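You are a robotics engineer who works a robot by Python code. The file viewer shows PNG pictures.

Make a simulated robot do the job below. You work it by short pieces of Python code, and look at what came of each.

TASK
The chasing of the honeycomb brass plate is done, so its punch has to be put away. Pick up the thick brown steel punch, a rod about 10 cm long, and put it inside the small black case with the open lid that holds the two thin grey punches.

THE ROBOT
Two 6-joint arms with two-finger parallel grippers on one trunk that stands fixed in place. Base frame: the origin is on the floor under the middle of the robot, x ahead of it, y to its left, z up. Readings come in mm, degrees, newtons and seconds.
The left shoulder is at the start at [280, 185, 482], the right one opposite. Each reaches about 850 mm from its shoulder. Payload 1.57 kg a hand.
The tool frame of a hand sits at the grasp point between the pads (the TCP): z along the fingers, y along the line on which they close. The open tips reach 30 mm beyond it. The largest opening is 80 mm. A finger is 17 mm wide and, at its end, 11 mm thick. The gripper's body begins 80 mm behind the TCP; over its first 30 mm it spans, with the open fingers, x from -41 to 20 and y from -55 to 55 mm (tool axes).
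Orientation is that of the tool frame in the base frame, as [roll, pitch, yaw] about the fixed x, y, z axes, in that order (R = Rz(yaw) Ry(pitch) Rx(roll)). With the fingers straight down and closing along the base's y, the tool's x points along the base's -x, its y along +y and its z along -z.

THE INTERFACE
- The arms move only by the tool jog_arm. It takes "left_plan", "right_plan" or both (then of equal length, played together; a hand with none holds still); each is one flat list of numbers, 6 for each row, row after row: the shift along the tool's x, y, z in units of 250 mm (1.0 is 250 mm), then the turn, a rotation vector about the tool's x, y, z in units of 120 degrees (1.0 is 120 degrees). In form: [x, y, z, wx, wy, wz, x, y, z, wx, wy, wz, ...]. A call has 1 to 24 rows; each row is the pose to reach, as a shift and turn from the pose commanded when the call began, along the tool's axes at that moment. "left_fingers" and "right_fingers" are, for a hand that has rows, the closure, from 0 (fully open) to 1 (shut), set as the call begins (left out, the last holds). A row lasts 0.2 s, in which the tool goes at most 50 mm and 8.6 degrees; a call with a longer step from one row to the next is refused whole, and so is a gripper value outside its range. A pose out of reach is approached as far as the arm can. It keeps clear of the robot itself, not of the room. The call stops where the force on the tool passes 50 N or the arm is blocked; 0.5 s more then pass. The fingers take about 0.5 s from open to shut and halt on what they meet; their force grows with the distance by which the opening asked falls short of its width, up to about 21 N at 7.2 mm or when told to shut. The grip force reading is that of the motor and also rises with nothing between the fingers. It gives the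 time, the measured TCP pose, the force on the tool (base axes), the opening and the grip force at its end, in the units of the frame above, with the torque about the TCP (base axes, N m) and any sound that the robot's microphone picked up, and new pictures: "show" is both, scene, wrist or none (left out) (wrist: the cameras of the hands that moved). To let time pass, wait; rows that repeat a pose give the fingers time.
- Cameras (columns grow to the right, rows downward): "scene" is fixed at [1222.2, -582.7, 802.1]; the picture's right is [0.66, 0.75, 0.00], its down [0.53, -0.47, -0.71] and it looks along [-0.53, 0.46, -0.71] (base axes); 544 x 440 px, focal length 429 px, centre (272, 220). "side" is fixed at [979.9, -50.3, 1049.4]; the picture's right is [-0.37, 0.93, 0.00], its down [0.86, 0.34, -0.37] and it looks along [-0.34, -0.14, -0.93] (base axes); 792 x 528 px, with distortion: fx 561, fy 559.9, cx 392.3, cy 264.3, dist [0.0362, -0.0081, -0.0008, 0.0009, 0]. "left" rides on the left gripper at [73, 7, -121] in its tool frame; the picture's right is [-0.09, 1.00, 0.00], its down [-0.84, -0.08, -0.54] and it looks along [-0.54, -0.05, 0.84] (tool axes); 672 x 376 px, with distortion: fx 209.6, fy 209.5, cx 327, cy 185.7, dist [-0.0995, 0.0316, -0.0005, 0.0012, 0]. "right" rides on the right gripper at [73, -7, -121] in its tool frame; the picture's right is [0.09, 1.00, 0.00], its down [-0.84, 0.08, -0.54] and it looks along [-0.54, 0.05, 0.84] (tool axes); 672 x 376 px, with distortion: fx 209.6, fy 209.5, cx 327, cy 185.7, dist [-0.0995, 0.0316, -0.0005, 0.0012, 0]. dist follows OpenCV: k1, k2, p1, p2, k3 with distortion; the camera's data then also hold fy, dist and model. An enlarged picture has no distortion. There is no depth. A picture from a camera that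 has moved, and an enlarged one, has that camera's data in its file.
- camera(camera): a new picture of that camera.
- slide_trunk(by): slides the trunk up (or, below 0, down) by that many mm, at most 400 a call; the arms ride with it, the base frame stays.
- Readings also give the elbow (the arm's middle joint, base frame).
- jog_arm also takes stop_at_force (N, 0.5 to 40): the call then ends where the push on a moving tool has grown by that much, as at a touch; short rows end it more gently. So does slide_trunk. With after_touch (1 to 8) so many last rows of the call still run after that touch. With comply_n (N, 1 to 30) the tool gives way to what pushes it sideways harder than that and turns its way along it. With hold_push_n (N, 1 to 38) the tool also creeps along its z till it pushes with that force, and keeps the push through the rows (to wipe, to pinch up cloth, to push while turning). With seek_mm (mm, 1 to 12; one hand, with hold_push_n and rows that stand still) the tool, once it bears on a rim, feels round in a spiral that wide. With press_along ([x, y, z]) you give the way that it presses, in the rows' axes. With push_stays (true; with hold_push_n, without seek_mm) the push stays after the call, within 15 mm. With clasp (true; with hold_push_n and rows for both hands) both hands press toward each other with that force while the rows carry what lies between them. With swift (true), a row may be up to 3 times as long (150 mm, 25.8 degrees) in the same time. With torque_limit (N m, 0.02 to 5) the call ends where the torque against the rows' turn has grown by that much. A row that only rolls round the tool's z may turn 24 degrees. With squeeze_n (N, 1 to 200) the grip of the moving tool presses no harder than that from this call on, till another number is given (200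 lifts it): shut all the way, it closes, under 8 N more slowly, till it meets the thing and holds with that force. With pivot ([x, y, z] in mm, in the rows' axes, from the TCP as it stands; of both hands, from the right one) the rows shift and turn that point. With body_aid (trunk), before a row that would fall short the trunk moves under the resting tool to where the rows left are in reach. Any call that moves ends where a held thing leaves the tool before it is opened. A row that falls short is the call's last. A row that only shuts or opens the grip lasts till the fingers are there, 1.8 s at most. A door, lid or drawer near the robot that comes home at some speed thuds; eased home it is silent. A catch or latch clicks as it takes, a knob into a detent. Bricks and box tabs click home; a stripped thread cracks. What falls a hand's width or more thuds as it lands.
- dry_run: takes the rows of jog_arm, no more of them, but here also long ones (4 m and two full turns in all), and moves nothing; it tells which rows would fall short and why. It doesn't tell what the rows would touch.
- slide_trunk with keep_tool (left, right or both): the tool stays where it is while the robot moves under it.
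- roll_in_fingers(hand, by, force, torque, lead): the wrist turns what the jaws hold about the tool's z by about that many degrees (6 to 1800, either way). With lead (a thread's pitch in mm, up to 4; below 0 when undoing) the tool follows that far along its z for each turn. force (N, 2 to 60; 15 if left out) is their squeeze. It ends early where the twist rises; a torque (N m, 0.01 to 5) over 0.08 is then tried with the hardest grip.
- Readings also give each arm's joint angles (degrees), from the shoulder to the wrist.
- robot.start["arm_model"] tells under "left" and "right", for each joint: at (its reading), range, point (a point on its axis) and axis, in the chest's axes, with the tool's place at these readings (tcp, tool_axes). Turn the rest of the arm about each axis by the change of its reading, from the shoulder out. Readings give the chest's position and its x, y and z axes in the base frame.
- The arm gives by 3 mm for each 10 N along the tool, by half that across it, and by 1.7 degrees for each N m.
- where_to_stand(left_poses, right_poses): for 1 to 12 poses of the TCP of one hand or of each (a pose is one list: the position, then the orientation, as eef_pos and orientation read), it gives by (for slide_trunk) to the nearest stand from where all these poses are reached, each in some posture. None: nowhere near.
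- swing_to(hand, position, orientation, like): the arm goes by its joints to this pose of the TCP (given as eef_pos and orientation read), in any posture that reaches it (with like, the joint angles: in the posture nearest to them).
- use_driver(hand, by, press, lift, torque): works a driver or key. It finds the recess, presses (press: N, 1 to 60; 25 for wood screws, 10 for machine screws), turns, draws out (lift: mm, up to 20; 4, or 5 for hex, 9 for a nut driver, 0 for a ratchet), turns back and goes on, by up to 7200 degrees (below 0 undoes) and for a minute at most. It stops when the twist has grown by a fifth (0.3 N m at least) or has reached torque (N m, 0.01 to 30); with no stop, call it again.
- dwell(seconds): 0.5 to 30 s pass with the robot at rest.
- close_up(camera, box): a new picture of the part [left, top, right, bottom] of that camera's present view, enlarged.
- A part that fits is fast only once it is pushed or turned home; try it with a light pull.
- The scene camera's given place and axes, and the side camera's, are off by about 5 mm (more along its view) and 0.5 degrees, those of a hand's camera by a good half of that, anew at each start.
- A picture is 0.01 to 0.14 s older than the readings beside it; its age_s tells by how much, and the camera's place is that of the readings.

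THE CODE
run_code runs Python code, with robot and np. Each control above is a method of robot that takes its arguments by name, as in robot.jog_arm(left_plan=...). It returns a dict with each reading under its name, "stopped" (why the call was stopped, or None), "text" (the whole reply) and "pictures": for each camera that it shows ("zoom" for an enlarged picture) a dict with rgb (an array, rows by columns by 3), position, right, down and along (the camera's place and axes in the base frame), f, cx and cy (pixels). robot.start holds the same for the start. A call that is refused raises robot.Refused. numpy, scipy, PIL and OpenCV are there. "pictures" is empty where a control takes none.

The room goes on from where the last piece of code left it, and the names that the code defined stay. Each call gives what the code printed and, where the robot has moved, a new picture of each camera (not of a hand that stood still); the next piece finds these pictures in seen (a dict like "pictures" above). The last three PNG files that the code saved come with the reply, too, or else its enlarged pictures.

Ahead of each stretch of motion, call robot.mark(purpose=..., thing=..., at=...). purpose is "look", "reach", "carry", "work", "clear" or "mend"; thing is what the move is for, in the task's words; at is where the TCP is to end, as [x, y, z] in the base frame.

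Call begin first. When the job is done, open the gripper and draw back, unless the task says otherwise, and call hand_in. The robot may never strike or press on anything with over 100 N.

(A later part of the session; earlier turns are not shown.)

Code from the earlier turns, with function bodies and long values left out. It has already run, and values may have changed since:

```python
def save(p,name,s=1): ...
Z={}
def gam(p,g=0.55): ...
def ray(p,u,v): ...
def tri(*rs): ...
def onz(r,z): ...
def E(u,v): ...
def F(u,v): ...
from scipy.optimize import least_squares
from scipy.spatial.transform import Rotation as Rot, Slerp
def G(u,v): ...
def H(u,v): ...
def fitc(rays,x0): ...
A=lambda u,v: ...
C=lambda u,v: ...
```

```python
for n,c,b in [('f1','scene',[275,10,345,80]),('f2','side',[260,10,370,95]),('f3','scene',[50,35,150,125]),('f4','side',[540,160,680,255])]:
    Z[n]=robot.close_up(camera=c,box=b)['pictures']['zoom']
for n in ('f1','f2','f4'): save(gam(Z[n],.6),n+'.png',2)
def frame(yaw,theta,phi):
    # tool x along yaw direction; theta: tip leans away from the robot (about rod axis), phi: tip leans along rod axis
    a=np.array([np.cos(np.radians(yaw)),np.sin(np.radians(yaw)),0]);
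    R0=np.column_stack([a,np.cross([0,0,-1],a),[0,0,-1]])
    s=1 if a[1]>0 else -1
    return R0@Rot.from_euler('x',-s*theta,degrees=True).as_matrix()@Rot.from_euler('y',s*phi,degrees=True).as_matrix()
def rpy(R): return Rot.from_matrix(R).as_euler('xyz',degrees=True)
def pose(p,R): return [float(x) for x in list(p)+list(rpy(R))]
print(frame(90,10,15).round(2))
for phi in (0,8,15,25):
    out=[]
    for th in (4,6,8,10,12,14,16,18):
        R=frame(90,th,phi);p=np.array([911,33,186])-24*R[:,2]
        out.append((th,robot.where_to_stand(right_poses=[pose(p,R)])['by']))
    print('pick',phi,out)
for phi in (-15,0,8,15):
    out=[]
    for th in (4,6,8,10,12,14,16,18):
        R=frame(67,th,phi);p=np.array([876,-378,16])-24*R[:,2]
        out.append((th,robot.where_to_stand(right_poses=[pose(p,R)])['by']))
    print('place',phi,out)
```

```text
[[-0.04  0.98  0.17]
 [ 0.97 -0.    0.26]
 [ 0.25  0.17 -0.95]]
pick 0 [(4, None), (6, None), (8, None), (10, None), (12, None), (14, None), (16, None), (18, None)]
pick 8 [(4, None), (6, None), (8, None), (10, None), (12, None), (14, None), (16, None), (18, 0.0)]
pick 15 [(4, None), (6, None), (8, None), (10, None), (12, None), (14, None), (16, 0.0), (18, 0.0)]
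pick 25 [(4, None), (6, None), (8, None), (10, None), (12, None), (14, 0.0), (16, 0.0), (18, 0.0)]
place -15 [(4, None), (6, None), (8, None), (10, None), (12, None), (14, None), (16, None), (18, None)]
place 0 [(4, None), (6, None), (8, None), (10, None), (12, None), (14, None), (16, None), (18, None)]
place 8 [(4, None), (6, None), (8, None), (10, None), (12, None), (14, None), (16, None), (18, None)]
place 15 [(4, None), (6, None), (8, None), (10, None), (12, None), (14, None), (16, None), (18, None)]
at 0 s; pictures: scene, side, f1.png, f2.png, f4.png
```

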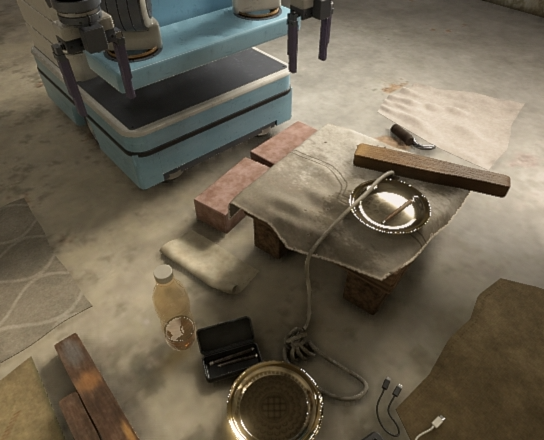

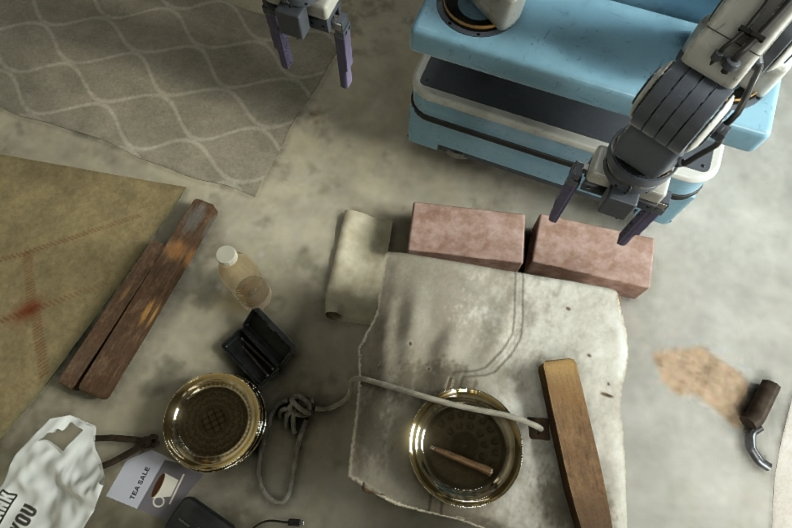

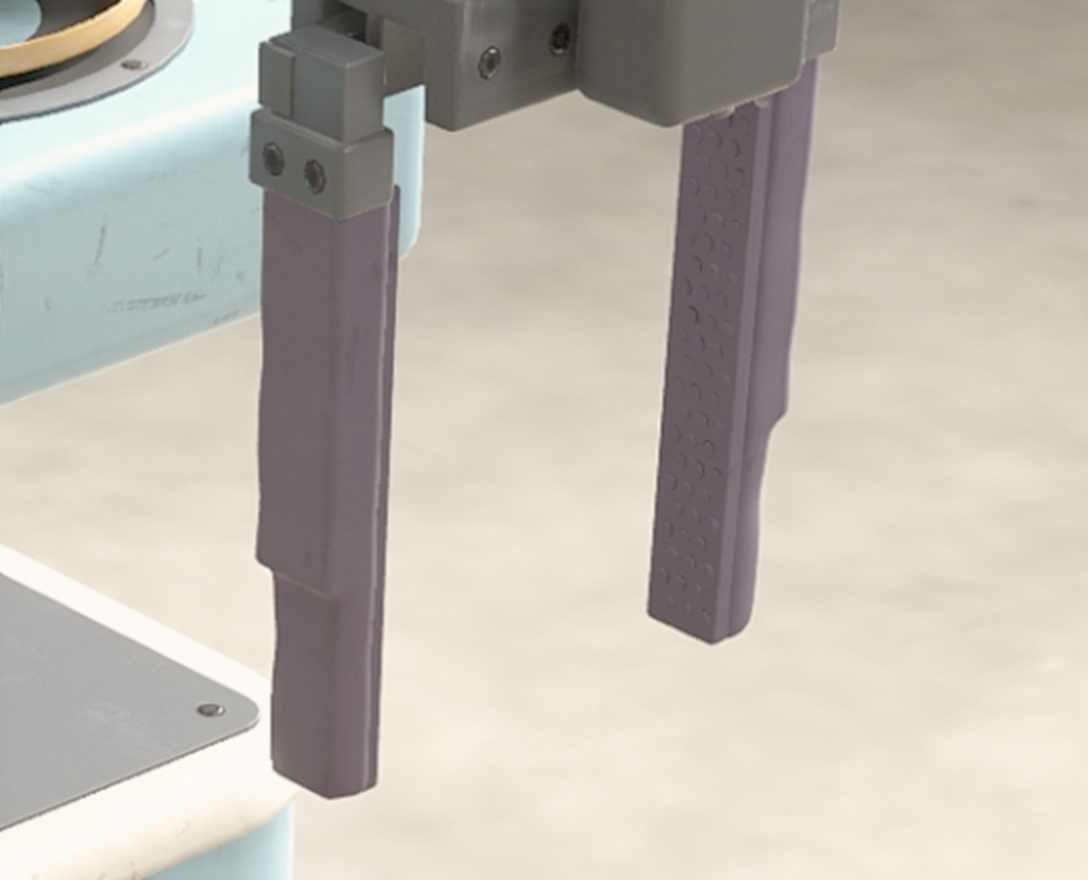

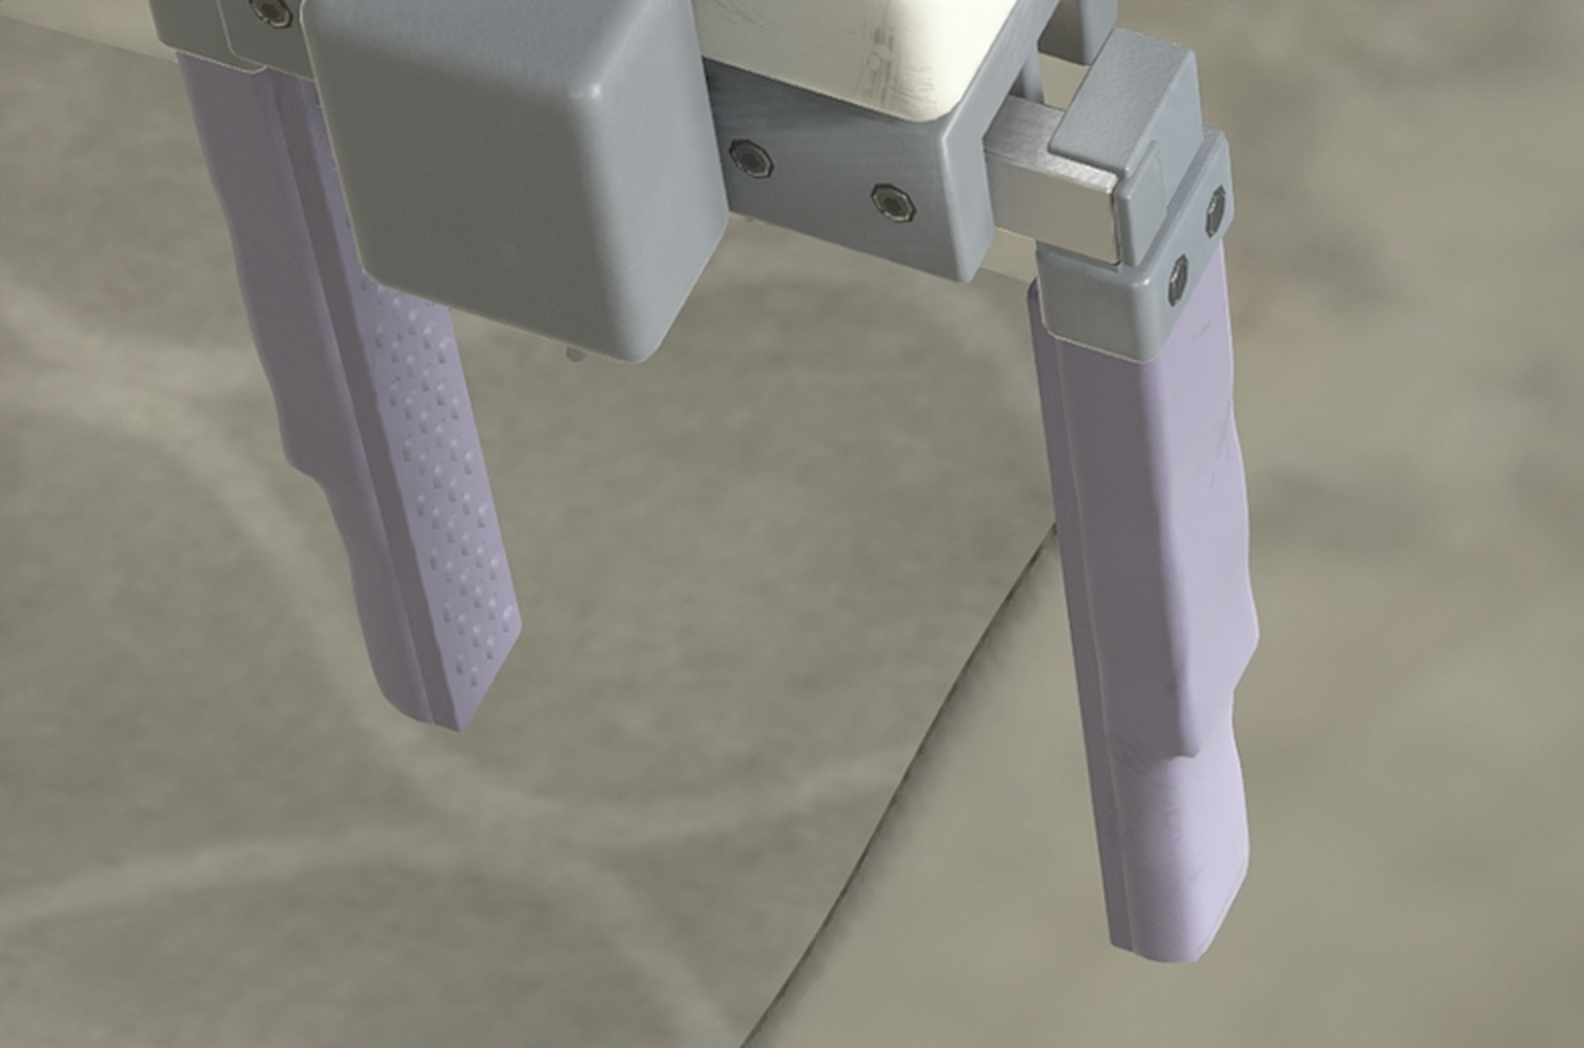

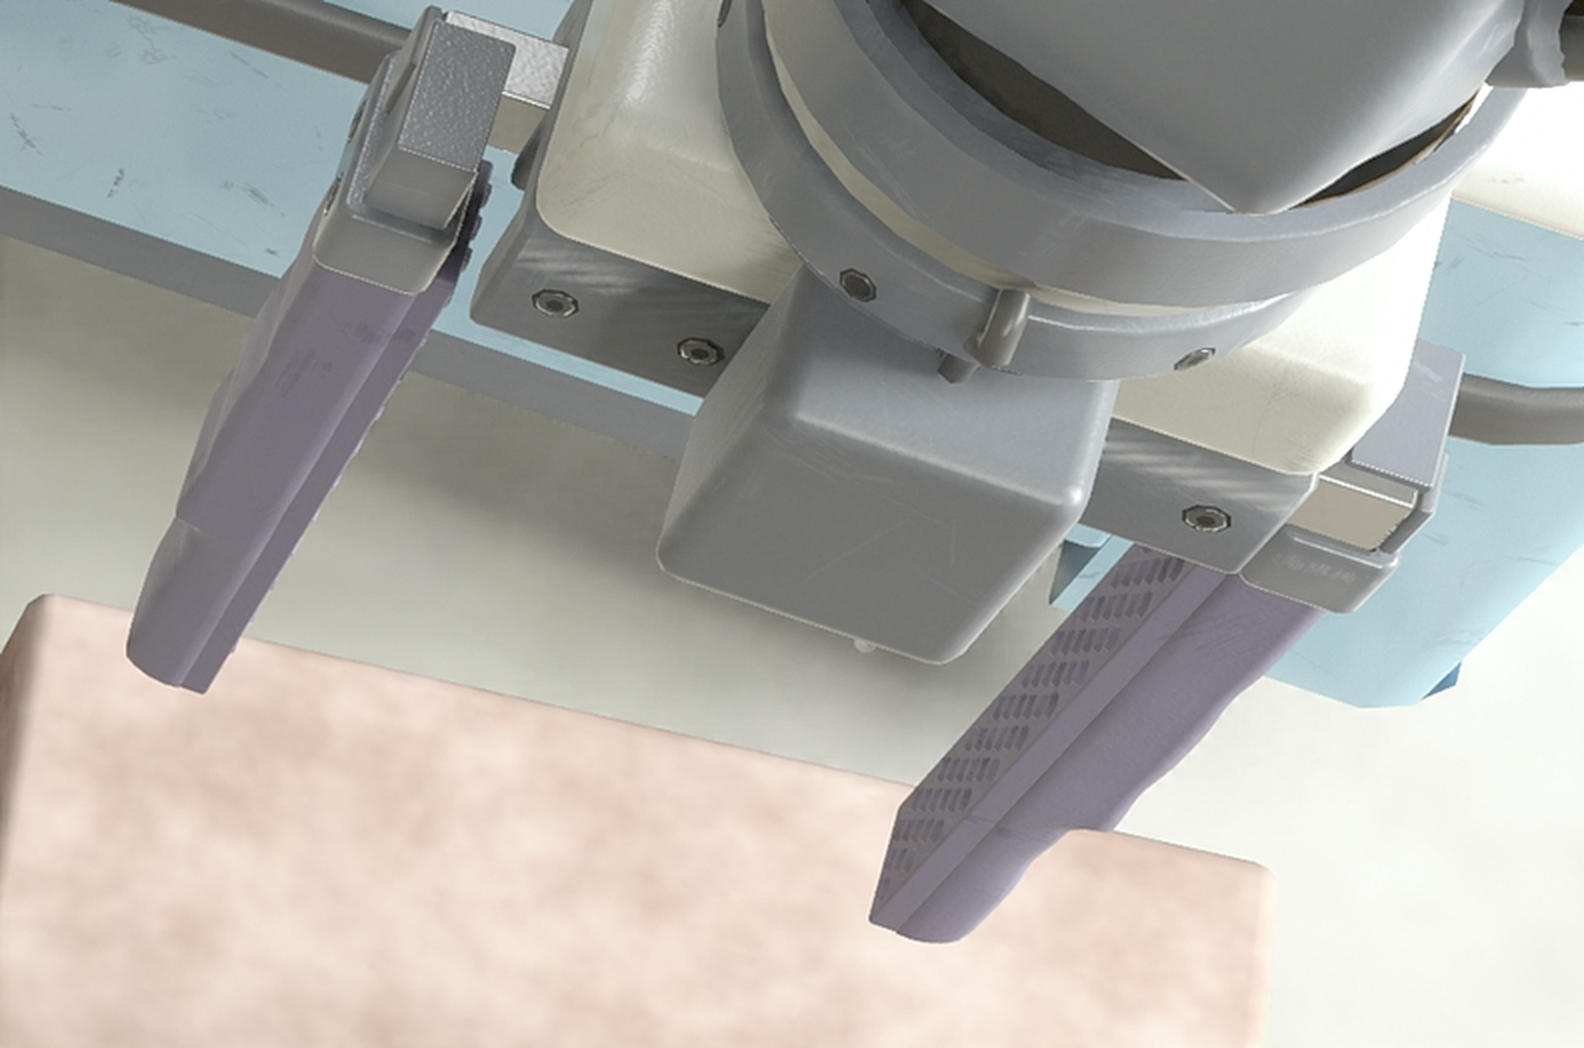

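```python
AM=robot.start['arm_model']['right']
def fk(q,chest=np.array([279.3,-0.3,482.1])):
    T=np.eye(4);pts=[]
    for i in range(7):
        p=np.array(AM['point'][i]);pts.append((T@np.r_[p,1])[:3]+chest)
        a=np.array(AM['axis'][i])
        if np.linalg.norm(a)<.5: continue
        R=Rot.from_rotvec(a*np.radians(q[i]-AM['at'][i])).as_matrix()
        M=np.eye(4);M[:3,:3]=R;M[:3,3]=p-R@p;T=T@M
    return (T@np.r_[AM['tcp'],1])[:3]+chest,T[:3,:3]@np.array(AM['tool_axes']).T,np.array(pts)
def ik(p,R,cz=482.1,q0=None):
    ch=np.array([279.3,-0.3,cz])
    def f(q):
        a,B,_=fk(q,ch);return np.r_[a-p,200*Rot.from_matrix(B.T@R).as_rotvec(),q[2]]
    s=least_squares(f,q0 if q0 is not None else [0,60,0,60,0,50,90]);return s.x.round(1),round(np.abs(s.fun).max(),1)
S=robot.start
cur_p=np.array(S['right_eef_pos']);cur_R=Rot.from_euler('xyz',S['right_orientation'],degrees=True).as_matrix()
def rows(ps):
    out=[]
    for p,R in ps:
        out+=list(cur_R.T@(np.array(p)-cur_p)/250)+list(Rot.from_matrix(cur_R.T@R).as_rotvec(degrees=True)/120)
    return [float(x) for x in out]
for th,phi in [(12,0),(15,0),(18,0),(20,0),(10,15),(13,15),(16,15)]:
    R=frame(90,th,phi);p=np.array([911,33,186])-24*R[:,2]
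    print('PICK',th,phi,ik(p,R),np.linalg.norm(p-225*R[:,2]-[279.3,-185.3,482]).round(),robot.dry_run(right_plan=rows([(p+[-50,-100,120],R),(p,R)]))['text'])
for th,phi in [(10,0),(14,0),(18,0),(22,0),(26,0),(30,0)]:
    R=frame(67,th,phi);p=np.array([876,-378,16])-24*R[:,2]
    print('PLACE',th,phi,ik(p,R,407),np.linalg.norm(p-225*R[:,2]-[279.3,-185.3,407]).round(),robot.dry_run(right_plan=rows([(p+[0,0,250],R),(p,R)]))['text'],robot.where_to_stand(right_poses=[pose(p,R)])['by'])
```

```text
PICK 12 0 (array([-20.6,  84.2,   0. ,  22.8,  -4.8,  61.9, 112.5]), np.float64(0.0)) 622.0 every row is in reach
PICK 15 0 (array([-21.1,  77.7,  -0. ,  37.3,  -6.9,  51.2, 114.7]), np.float64(0.0)) 610.0 every row is in reach
PICK 18 0 (array([-21.5,  74.2,   0. ,  45.7,  -9.4,  43.6, 117.4]), np.float64(0.0)) 599.0 every row is in reach
PICK 20 0 (array([-21.8,  72.5,   0. ,  50.2, -11.6,  39.2, 119.6]), np.float64(0.0)) 592.0 every row is in reach
PICK 10 15 (array([-14.6,  79. ,   0. ,  35.2,  15.1,  53.3,  95.6]), np.float64(0.0)) 613.0 every row is in reach
PICK 13 15 (array([-14.9,  75. ,  -0. ,  44.5,  15.9,  45.2,  93.5]), np.float64(0.0)) 601.0 every row is in reach
PICK 16 15 (array([-15.2,  72.2,  -0. ,  51.5,  16.9,  38.3,  91.5]), np.float64(0.0)) 590.0 every row is in reach
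PLACE 10 0 (array([17.5, 83.5,  0. , 43.8, -1.4, 42.8, 96.4]), np.float64(0.0)) 602.0 every row is in reach None
PLACE 14 0 (array([17.3, 79.8,  0. , 53.2, -2.5, 33.1, 97.6]), np.float64(0.0)) 586.0 every row is in reach None
PLACE 18 0 (array([17.2, 77.3, -0. , 60.5, -4.4, 24.3, 99.5]), np.float64(0.0)) 572.0 every row is in reach None
PLACE 22 0 (array([ 17. ,  75.5,  -0. ,  66.5,  -8.1,  16.2, 103.3]), np.float64(0.0)) 558.0 every row is in reach 0.0
PLACE 26 0 (array([ 16.8,  74.4,   0. ,  71.6, -18.5,   8.6, 113.8]), np.float64(0.0)) 545.0 every row is in reach 0.0
PLACE 30 0 (array([16.6, 73.7, -0. , 76. , 98.7, -3.2, -3.2]), np.float64(0.0)) 533.0 every row is in reach 0.0
at 0 s; pictures: scene, side
```

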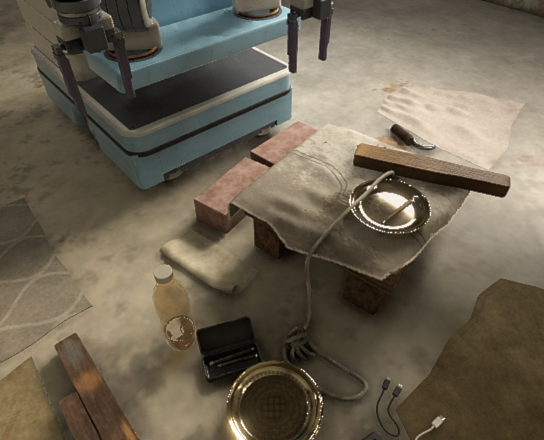

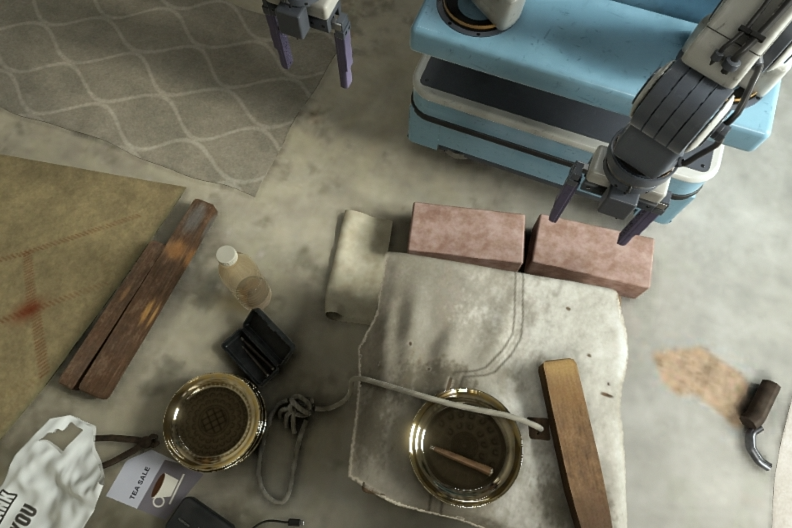

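```python
Z['a2']=robot.close_up(camera='side',box=[422,435,502,487])['pictures']['zoom']
Z['c2']=robot.close_up(camera='scene',box=[372,188,428,232])['pictures']['zoom']
save(gam(Z['a2'],.7),'a2.png',2);save(gam(Z['c2'],.8),'c2.png',2);save(gam(Z['f3'],.6),'f3.png',2)
def proj(p,X):
    d=np.array(X,float)-p['position'];z=d@p['along']
    return np.array([p['cx']+p['f']*(d@p['right'])/z,p['cy']+p['f']*(d@p['down'])/z])
for n in ('a2','c2'):print(n,{k:v for k,v in Z[n].items() if k in('f','cx','cy')})
for n,h in [('f1','left'),('f4','left'),('f2','right'),('f3','right')]:
    p=np.array(S[h+'_eef_pos']);R=Rot.from_euler('xyz',S[h+'_orientation'],degrees=True).as_matrix()
    for sx in (-1,1):
        for sy in(-1,1):
            print(n,h,sx,sy,(2*proj(Z[n],p+R@[8.5*sx,40*sy,30])).round())
```

```text
a2 {'f': 5579.5, 'cx': -293.3, 'cy': -1689.7}
c2 {'f': 4169.1, 'cx': -971.4, 'cy': 317.1}
f1 left -1 -1 [370. 782.]
f1 left -1 1 [699. 643.]
f1 left 1 -1 [302. 748.]
f1 left 1 1 [630. 610.]
f4 left -1 -1 [194. 711.]
f4 left -1 1 [847. 935.]
f4 left 1 -1 [232. 593.]
f4 left 1 1 [881. 814.]
f2 right -1 -1 [456. 734.]
f2 right -1 1 [1094.  944.]
f2 right 1 -1 [519. 625.]
f2 right 1 1 [1154.  831.]
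f3 right -1 -1 [424. 778.]
f3 right -1 1 [834. 626.]
f3 right 1 -1 [383. 740.]
f3 right 1 1 [791. 591.]
at 0 s; pictures: a2.png, c2.png, f3.png
```

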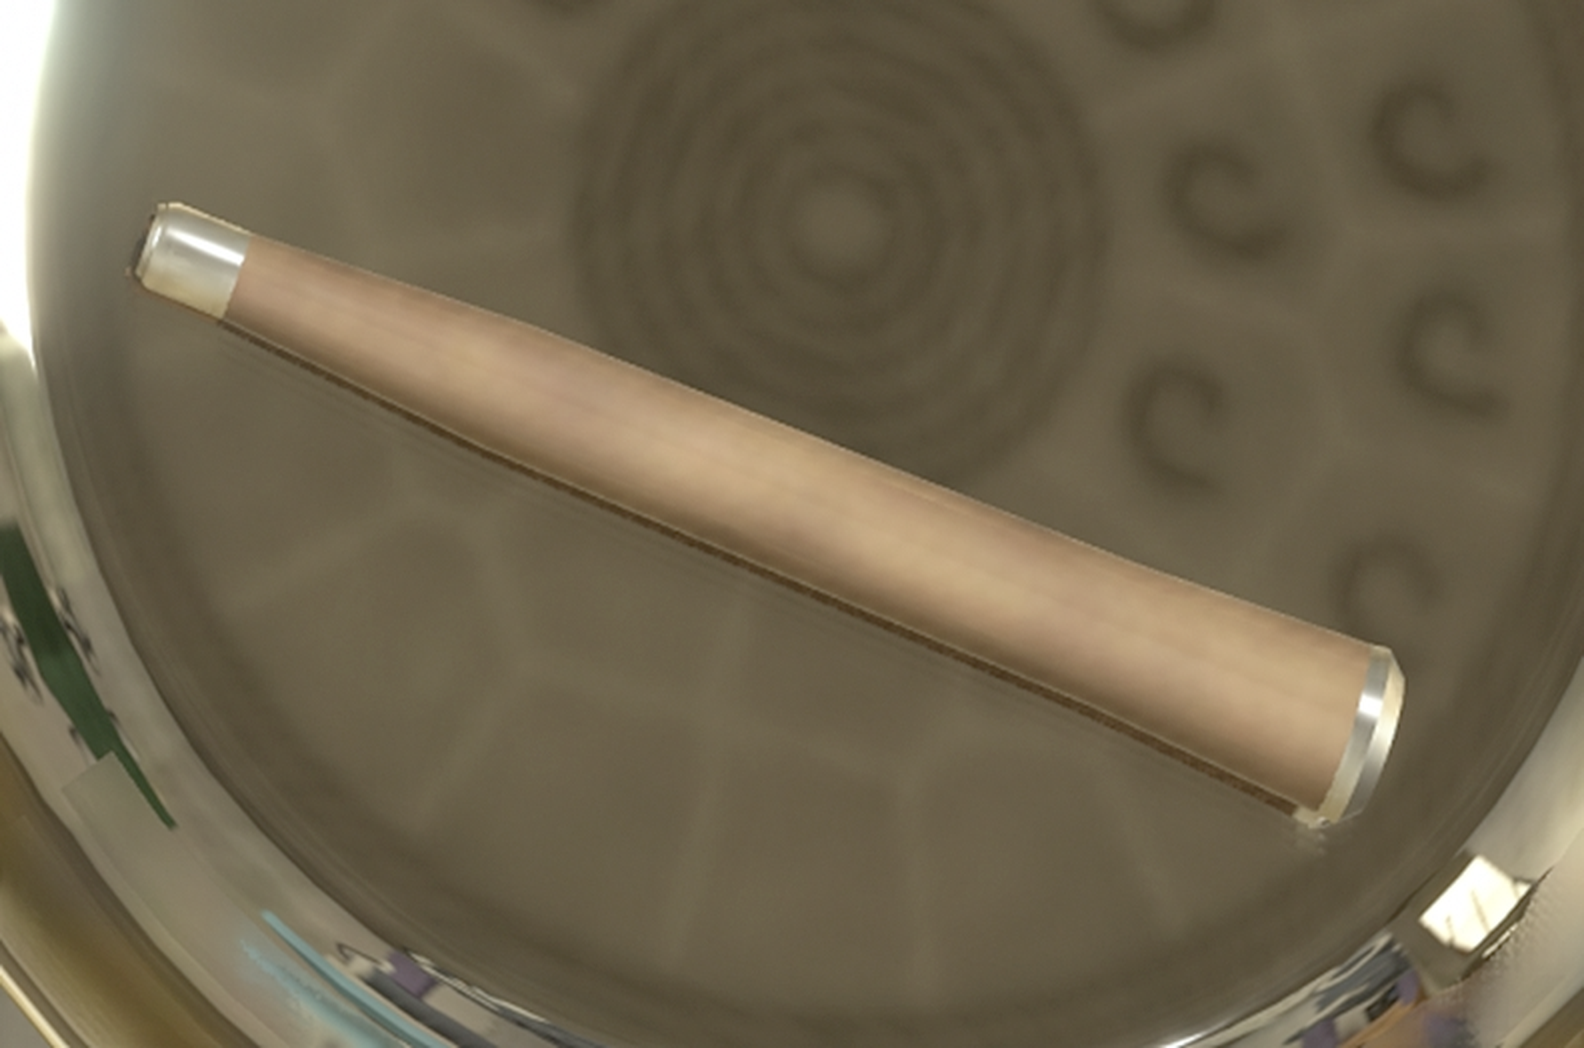

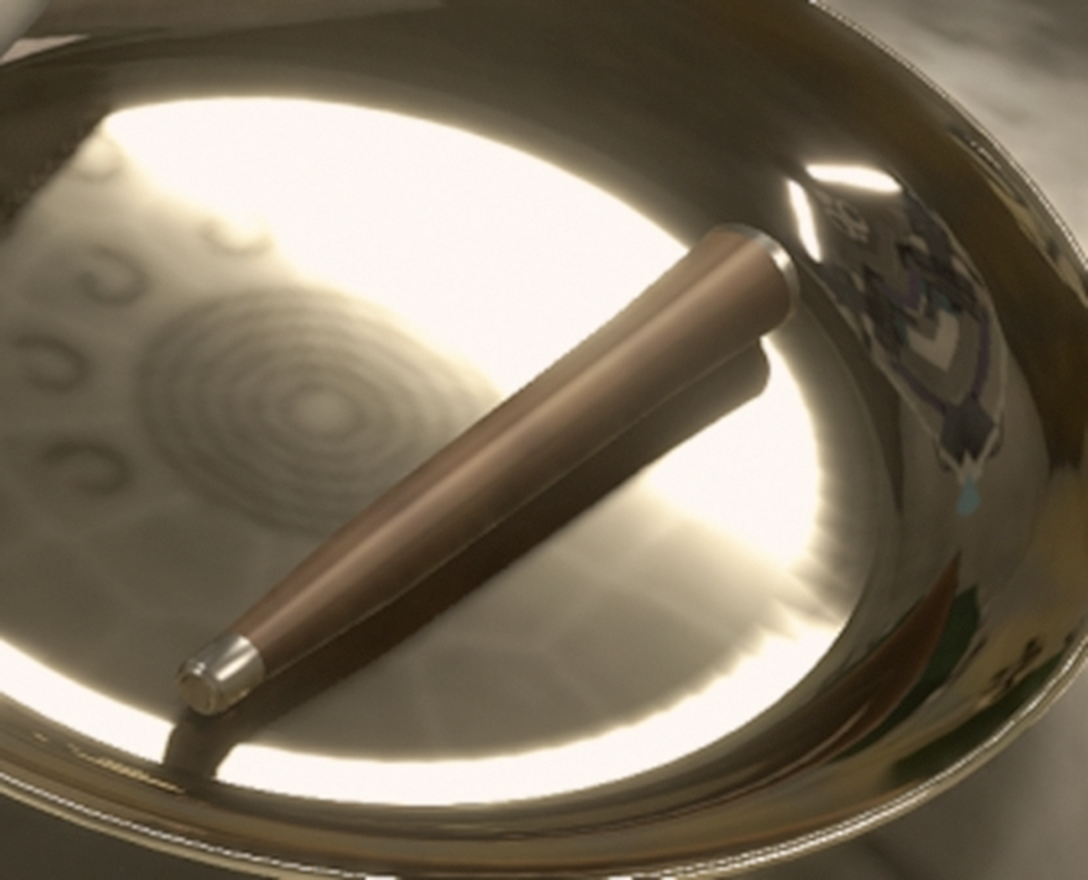

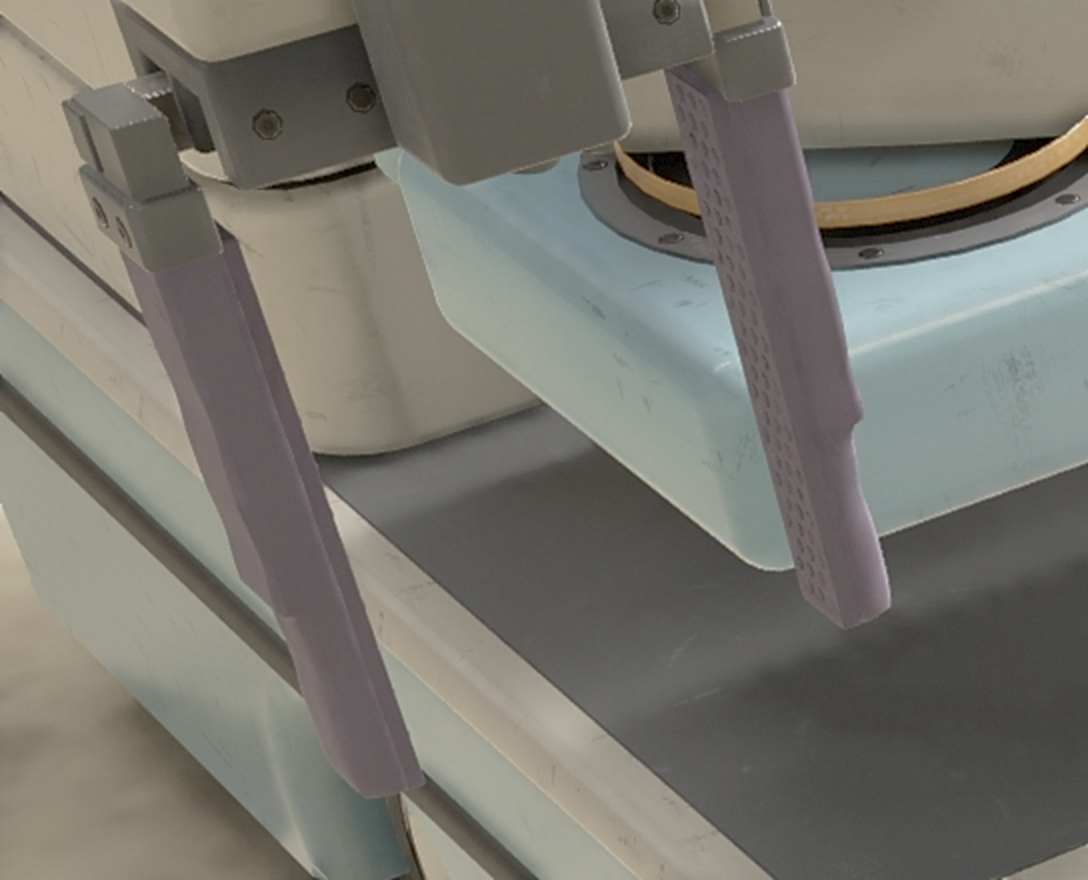

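```python
camof={'a':'side','a2':'side','b':'side','f':'side','h':'side','f2':'side','f4':'side','c':'scene','c2':'scene','d':'scene','e':'scene','g':'scene','f1':'scene','f3':'scene','l':'left','r':'right'}
def tipc(h,sx,sy,st=S):
    p=np.array(st[h+'_eef_pos']);R=Rot.from_euler('xyz',st[h+'_orientation'],degrees=True).as_matrix()
    return p+R@[8.1*sx,(st[h+'_finger_gap']/2+0.9)*sy,30]
known=[('f1',tipc('left',-1,-1),(378,784)),('f1',tipc('left',-1,1),(711,644)),('f1',tipc('left',1,1),(647,614)),
('f4',tipc('left',-1,-1),(205,693)),('f4',tipc('left',-1,1),(868,918)),('f4',tipc('left',1,1),(899,806)),
('f2',tipc('right',-1,-1),(459,731)),('f2',tipc('right',1,-1),(522,628)),('f2',tipc('right',-1,1),(1110,944)),
('f3',tipc('right',-1,-1),(424,785)),('f3',tipc('right',-1,1),(844,629)),('f3',tipc('right',1,1),(802,597))]
common={'dishc':[('a2',840,225),('c2',322,407),('l',622,462)],
'tip':[('a2',143,243),('c2',198,690),('l',436,545)],
'head':[('a2',1375,742),('c2',757,277),('l',825,527)],
'cap':[('g',187,100),('h',734,116),('r',431,501)],
'latchL':[('e',421,165),('f',875,283),('r',671,313)],
'latchR':[('e',514,141),('f',946,359),('r',713,328)],
'p1tip':[('e',325,603),('f',577,432)],'p1head':[('e',795,442),('f',943,790)],'p2tip':[('e',402,626),('f',583,516)],'p2head':[('e',829,513),('f',880,865),('r',735,393)]}
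cams=['scene','side','left','right']
def corr(p,c):
    B=np.column_stack([p['right'],p['down'],p['along']]);B2=B@Rot.from_rotvec(np.radians(c[3:])).as_matrix()
    q=dict(p);q['position']=np.array(p['position'])+B@c[:3];q['right'],q['down'],q['along']=B2.T;return q
def bundle():
    global CC,PT
    names=list(common)
    x0=np.r_[np.zeros(24),np.concatenate([tri(*[ray(Z[n],u/2,v/2) for n,u,v in common[k]])[0] for k in names])]
    def res(p,X,uv):
        return (proj(p,X)-np.array(uv)/2)/p['f']*((X-p['position'])@p['along'])
    def f(x):
        c={k:x[6*i:6*i+6] for i,k in enumerate(cams)};P={n:corr(Z[n],c[camof[n]]) for n in camof}
        r=[]
        for k in cams:
            s=np.array([3,3,5,.35,.35,.35])*(1 if k in('scene','side') else .6);r+=list(c[k]/s)
        for n,X,uv in known:r+=list(res(P[n],X,uv)/1.0)
        for i,k in enumerate(names):
            for n,u,v in common[k]:r+=list(res(P[n],x[24+3*i:27+3*i],(u,v))/.5)
        return r
    s=least_squares(f,x0);x=s.x
    CC={k:x[6*i:6*i+6] for i,k in enumerate(cams)};PT={k:x[24+3*i:27+3*i] for i,k in enumerate(names)}
    sd=np.sqrt(np.diag(np.linalg.inv(s.jac.T@s.jac)))
    for k in cams:print(k,CC[k].round(2))
    for i,k in enumerate(names):print(k,PT[k].round(1),sd[24+3*i:27+3*i].round(1))
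    print('maxres',np.abs(s.fun).max())
bundle()
def ZC(n):return corr(Z[n],CC[camof[n]])
```

```text
scene [ 0.36  1.11  2.23  0.15 -0.14  0.02]
side [-0.66 -0.18 -1.48 -0.06 -0.09  0.25]
left [-1.24  0.95  0.12 -0.11 -0.16 -0.02]
right [ 0.24  1.22  0.25 -0.04 -0.16 -0.01]
dishc [891.5  24.5 187.3] [0.8 0.8 1.2]
tip [911.9 -23.  191.4] [0.8 0.8 1.2]
head [912.   71.3 192.6] [0.8 0.8 1.2]
cap [ 759.  -425.4  225.5] [0.9 0.6 1.2]
latchL [ 811.4 -365.    62.4] [1.  0.7 1.6]
latchR [ 818.  -349.    61.4] [1.  0.7 1.6]
p1tip [ 843.7 -416.3    9.3] [1.2 0.8 2.2]
p1head [ 875.7 -332.5   11.1] [1.1 0.8 2. ]
p2tip [ 856.4 -408.5    9.6] [1.2 0.8 2.1]
p2head [ 890.6 -336.4   10.9] [1.1 0.8 1.8]
maxres 1.0747470971601036
at 0 s; pictures: none, as the robot has not moved
```

```python
def E(u,v): return ray(ZC('e'),u/2,v/2)
def F(u,v): return ray(ZC('f'),u/2,v/2)
for n,e,f in [('rimFL',(297,757),(362,517)),('rimBL',(255,535),(567,330)),('rimBR',(825,377),(990,775)),('lidTL',(195,250),(712,108)),('lidTR',(752,100),(1145,555)),('catch',(600,702),(553,760))]:
    print(n,tri(E(*e),F(*f)))
zr=21.5
a=onz(F(383,545),zr);b=onz(F(755,950),zr);u=(b-a)/np.linalg.norm(b-a);nn=np.array([-u[1],u[0],0]);print('front inner',a,b,np.degrees(np.arctan2(u[1],u[0])))
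def cs(X):return np.array([(X-a)@u,(X-a)@nn,X[2]]).round(1)
for n,X in [('left in',onz(F(450,415),zr)),('right in',onz(F(880,880),zr)),('back in',onz(F(790,565),zr)),('e front',onz(E(500,700),zr)),('e left',onz(E(278,650),zr)),('e right',onz(E(848,480),zr))]+list(PT.items()):print(n,cs(X))
def spline(keys,n,ease=True):
    from scipy.interpolate import CubicSpline
    P=np.array([k[0] for k in keys],float);Rs=Rot.from_matrix([k[1] for k in keys])
    seg=np.maximum(np.linalg.norm(np.diff(P,axis=0),axis=1),[np.degrees((Rs[i].inv()*Rs[i+1]).magnitude())*5.8 for i in range(len(P)-1)])
    s=np.r_[0,np.cumsum(seg)];s/=s[-1]
    w=np.ones(n)
    if ease and n>=5:w[0]=.45;w[1]=.85;w[-1]=.35;w[-2]=.7
    t=np.clip(np.cumsum(w)/w.sum(),0,1)
    c=CubicSpline(s,P,bc_type='natural');sl=Slerp(s,Rs)
    return [(c(x),sl(x).as_matrix()) for x in t]
Rg=frame(90,13.2,1.0);rod=np.array([912,31,192.]);pg=rod-28*Rg[:,2]
pre=pg-32*Rg[:,2]
mid=Slerp([0,1],Rot.from_matrix([cur_R,Rg]))
path=spline([(cur_p,cur_R),([735,-175,385],mid(.55).as_matrix()),(pg-105*Rg[:,2]+[-8,-28,0],mid(.94).as_matrix()),(pre,Rg)],16)
q=S['right_joint angles']
for p,R in path:
    q,e=ik(p,R,q0=q);print(p.round(),q,e,fk(q)[2][3].round())
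print(robot.dry_run(right_plan=rows(path))['text'])
```

```text
rimFL (array([ 870.5, -438.7,   21.5]), [np.float64(0.8), np.float64(0.8)])
rimBL (array([ 830.8, -421.1,   22.2]), [np.float64(0.1), np.float64(0.1)])
rimBR (array([ 872.6, -323.4,   20.7]), [np.float64(1.2), np.float64(1.2)])
lidTL (array([ 793.8, -404.4,   54.7]), [np.float64(0.2), np.float64(0.2)])
lidTR (array([ 834.7, -307.7,   52.7]), [np.float64(0.4), np.float64(0.4)])
catch (array([ 894.9, -392.1,   17.4]), [np.float64(0.1), np.float64(0.1)])
front inner [ 874.  -432.8   21.5] [ 910.7 -346.5   21.5] 66.96185650327946
left in [-9.2 21.5 21.5]
right in [99.6 21.3 21.5]
back in [50.1 44.5 21.5]
e front [28.7  0.6 21.5]
e left [-6.6 21.9 21.5]
e right [99.  21.7 21.5]
dishc [427.7 162.9 187.3]
tip [391.9 125.5 191.4]
head [478.8 162.3 192.6]
cap [-38.2 108.7 225.5]
latchL [37.9 84.2 62.4]
latchR [55.3 84.3 61.4]
p1tip [ 3.4 34.3  9.3]
p1head [93.  37.7 11.1]
p2tip [15.5 25.7  9.6]
p2head [95.2 22.4 10.9]
[ 527. -343.  431.] [ 33.    1.4   0.  127.    0.8  51.5 -30.2] 0.0 [ 316. -209.  810.]
[ 555. -324.  424.] [ 27.8   4.3   0.  125.2   2.   50.  -19.8] 0.0 [ 332. -213.  807.]
[ 588. -301.  415.] [ 22.3   8.   -0.  122.6   3.3  48.3  -8. ] 0.0 [ 354. -216.  803.]
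[ 621. -277.  407.] [ 17.1  11.8   0.  119.3   4.4  46.8   3.5] 0.0 [ 377. -215.  797.]
[ 653. -252.  400.] [ 12.2  15.8  -0.  115.4   5.1  45.5  15. ] 0.0 [ 400. -211.  789.]
[ 685. -224.  393.] [  7.5  19.7  -0.  110.9   5.4  44.7  26.6] 0.0 [ 422. -204.  780.]
[ 717. -194.  388.] [  3.   23.8  -0.  105.6   5.2  44.4  38.5] 0.0 [ 444. -194.  769.]
[ 747. -161.  383.] [-1.5 28.1 -0.  99.5  4.4 44.9 50.4] 0.0 [ 465. -180.  755.]
[ 777. -126.  380.] [-5.7 32.7  0.  92.3  3.2 46.2 61.9] 0.0 [ 486. -165.  740.]
[805. -91. 374.] [-9.6 37.8  0.  84.3  1.8 48.  73.1] 0.0 [ 505. -147.  720.]
[831. -57. 365.] [-13.   43.4   0.   75.7   0.2  50.   83.8] 0.0 [ 524. -129.  697.]
[853. -27. 349.] [-15.9  49.6   0.   67.   -1.3  51.7  93.8] 0.0 [ 542. -110.  668.]
[872.  -2. 325.] [-18.   56.2  -0.   58.7  -2.8  52.8 103.1] 0.0 [558. -95. 636.]
[886.  16. 292.] [-19.4  63.4  -0.   50.8  -3.7  53.4 108.2] 0.0 [571. -82. 598.]
[894.  25. 265.] [-20.1  68.9  -0.   44.7  -4.2  53.9 111.1] 0.0 [579. -76. 567.]
[898.  30. 250.] [-20.4  72.   -0.   41.   -4.5  54.4 112.5] 0.0 [582. -73. 550.]
every row is in reach
at 0 s; pictures: scene, side
```

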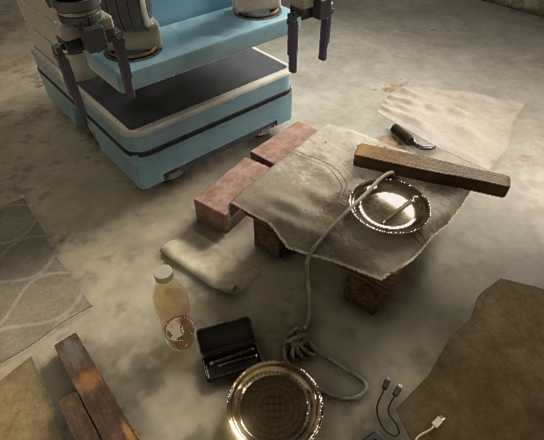

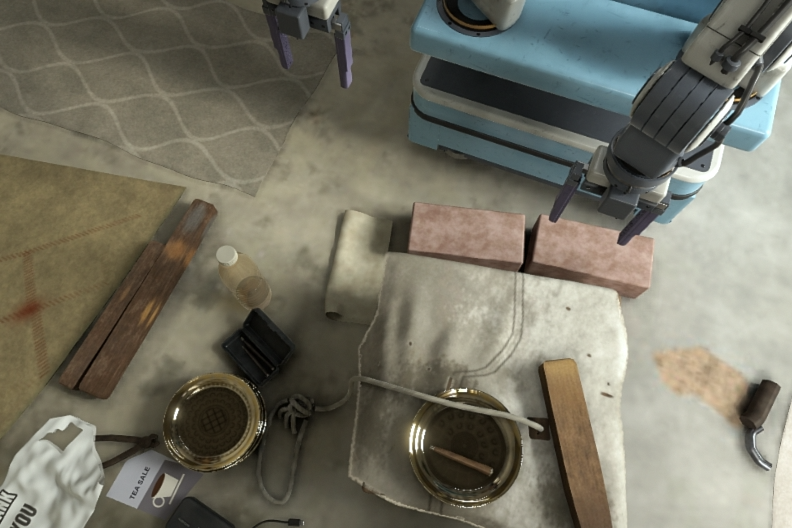

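```python
def go(path,**kw):
    global cur_p,cur_R,last
    r=robot.jog_arm(right_plan=rows(path),**kw);last=r
    if r['stopped']:
        cur_p=np.array(r['right_eef_pos']);cur_R=Rot.from_euler('xyz',r['right_orientation'],degrees=True).as_matrix()
    else:
        cur_p,cur_R=np.array(path[-1][0],float),path[-1][1]
    print(r['text']);print('aim',np.round(path[-1][0],1),rpy(path[-1][1]).round(1))
    return r
robot.mark(purpose='reach',thing='thick brown steel punch',at=[float(x) for x in pg.round()])
r=go(path,right_fingers=0.76)
Z['p1']=robot.close_up(camera='side',box=[412,415,512,490])['pictures']['zoom']
Z['p2']=robot.close_up(camera='scene',box=[362,168,438,232])['pictures']['zoom']
Z['p3']=robot.close_up(camera='right',box=[267,90,387,240])['pictures']['zoom']
for n in('p1','p2','p3'):save(gam(Z[n],.75),n+'.png',2)
```

```text
t: 3.8
left_eef_pos: [591.2, 69.4, 405.3]
left_orientation: [179.8, 0.0, -180.0]
left_contact_force: [0.5, 0.1, -0.7]
left_torque: [0.01, -0.02, 0.04]
left_finger_gap: 80.5
left_grip_force: 0.1
left_joint angles: [-20.4, 9.9, 0.0, 122.4, -0.1, 47.7, 20.4]
left_elbow: [367.7, 152.4, 800.3]
right_eef_pos: [898.2, 29.2, 249.5]
right_orientation: [167.0, -0.8, 90.4]
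right_contact_force: [0.7, 0.5, -0.7]
right_torque: [0.05, -0.01, 0.03]
right_finger_gap: 18.6
right_grip_force: 0.0
right_joint angles: [-20.4, 71.8, 0.0, 41.4, -4.5, 54.4, 112.3]
right_elbow: [582.3, -73.9, 552.2]
right joints allow a turn about the tool's z of: [60.0, -280.0]
trunk travel left (down, up): [-77.0, 913.0]
chest position: [279.3, -0.2, 482.0]
chest axes: [[1.0, 0.0, -0.0001], [0.0, 1.0, 0.0], [0.0001, 0.0, 1.0]]
aim [898.3  30.  250.4] [166.8  -1.   90.2]
at 4 s; pictures: scene, right, side, p1.png, p2.png, p3.png
```

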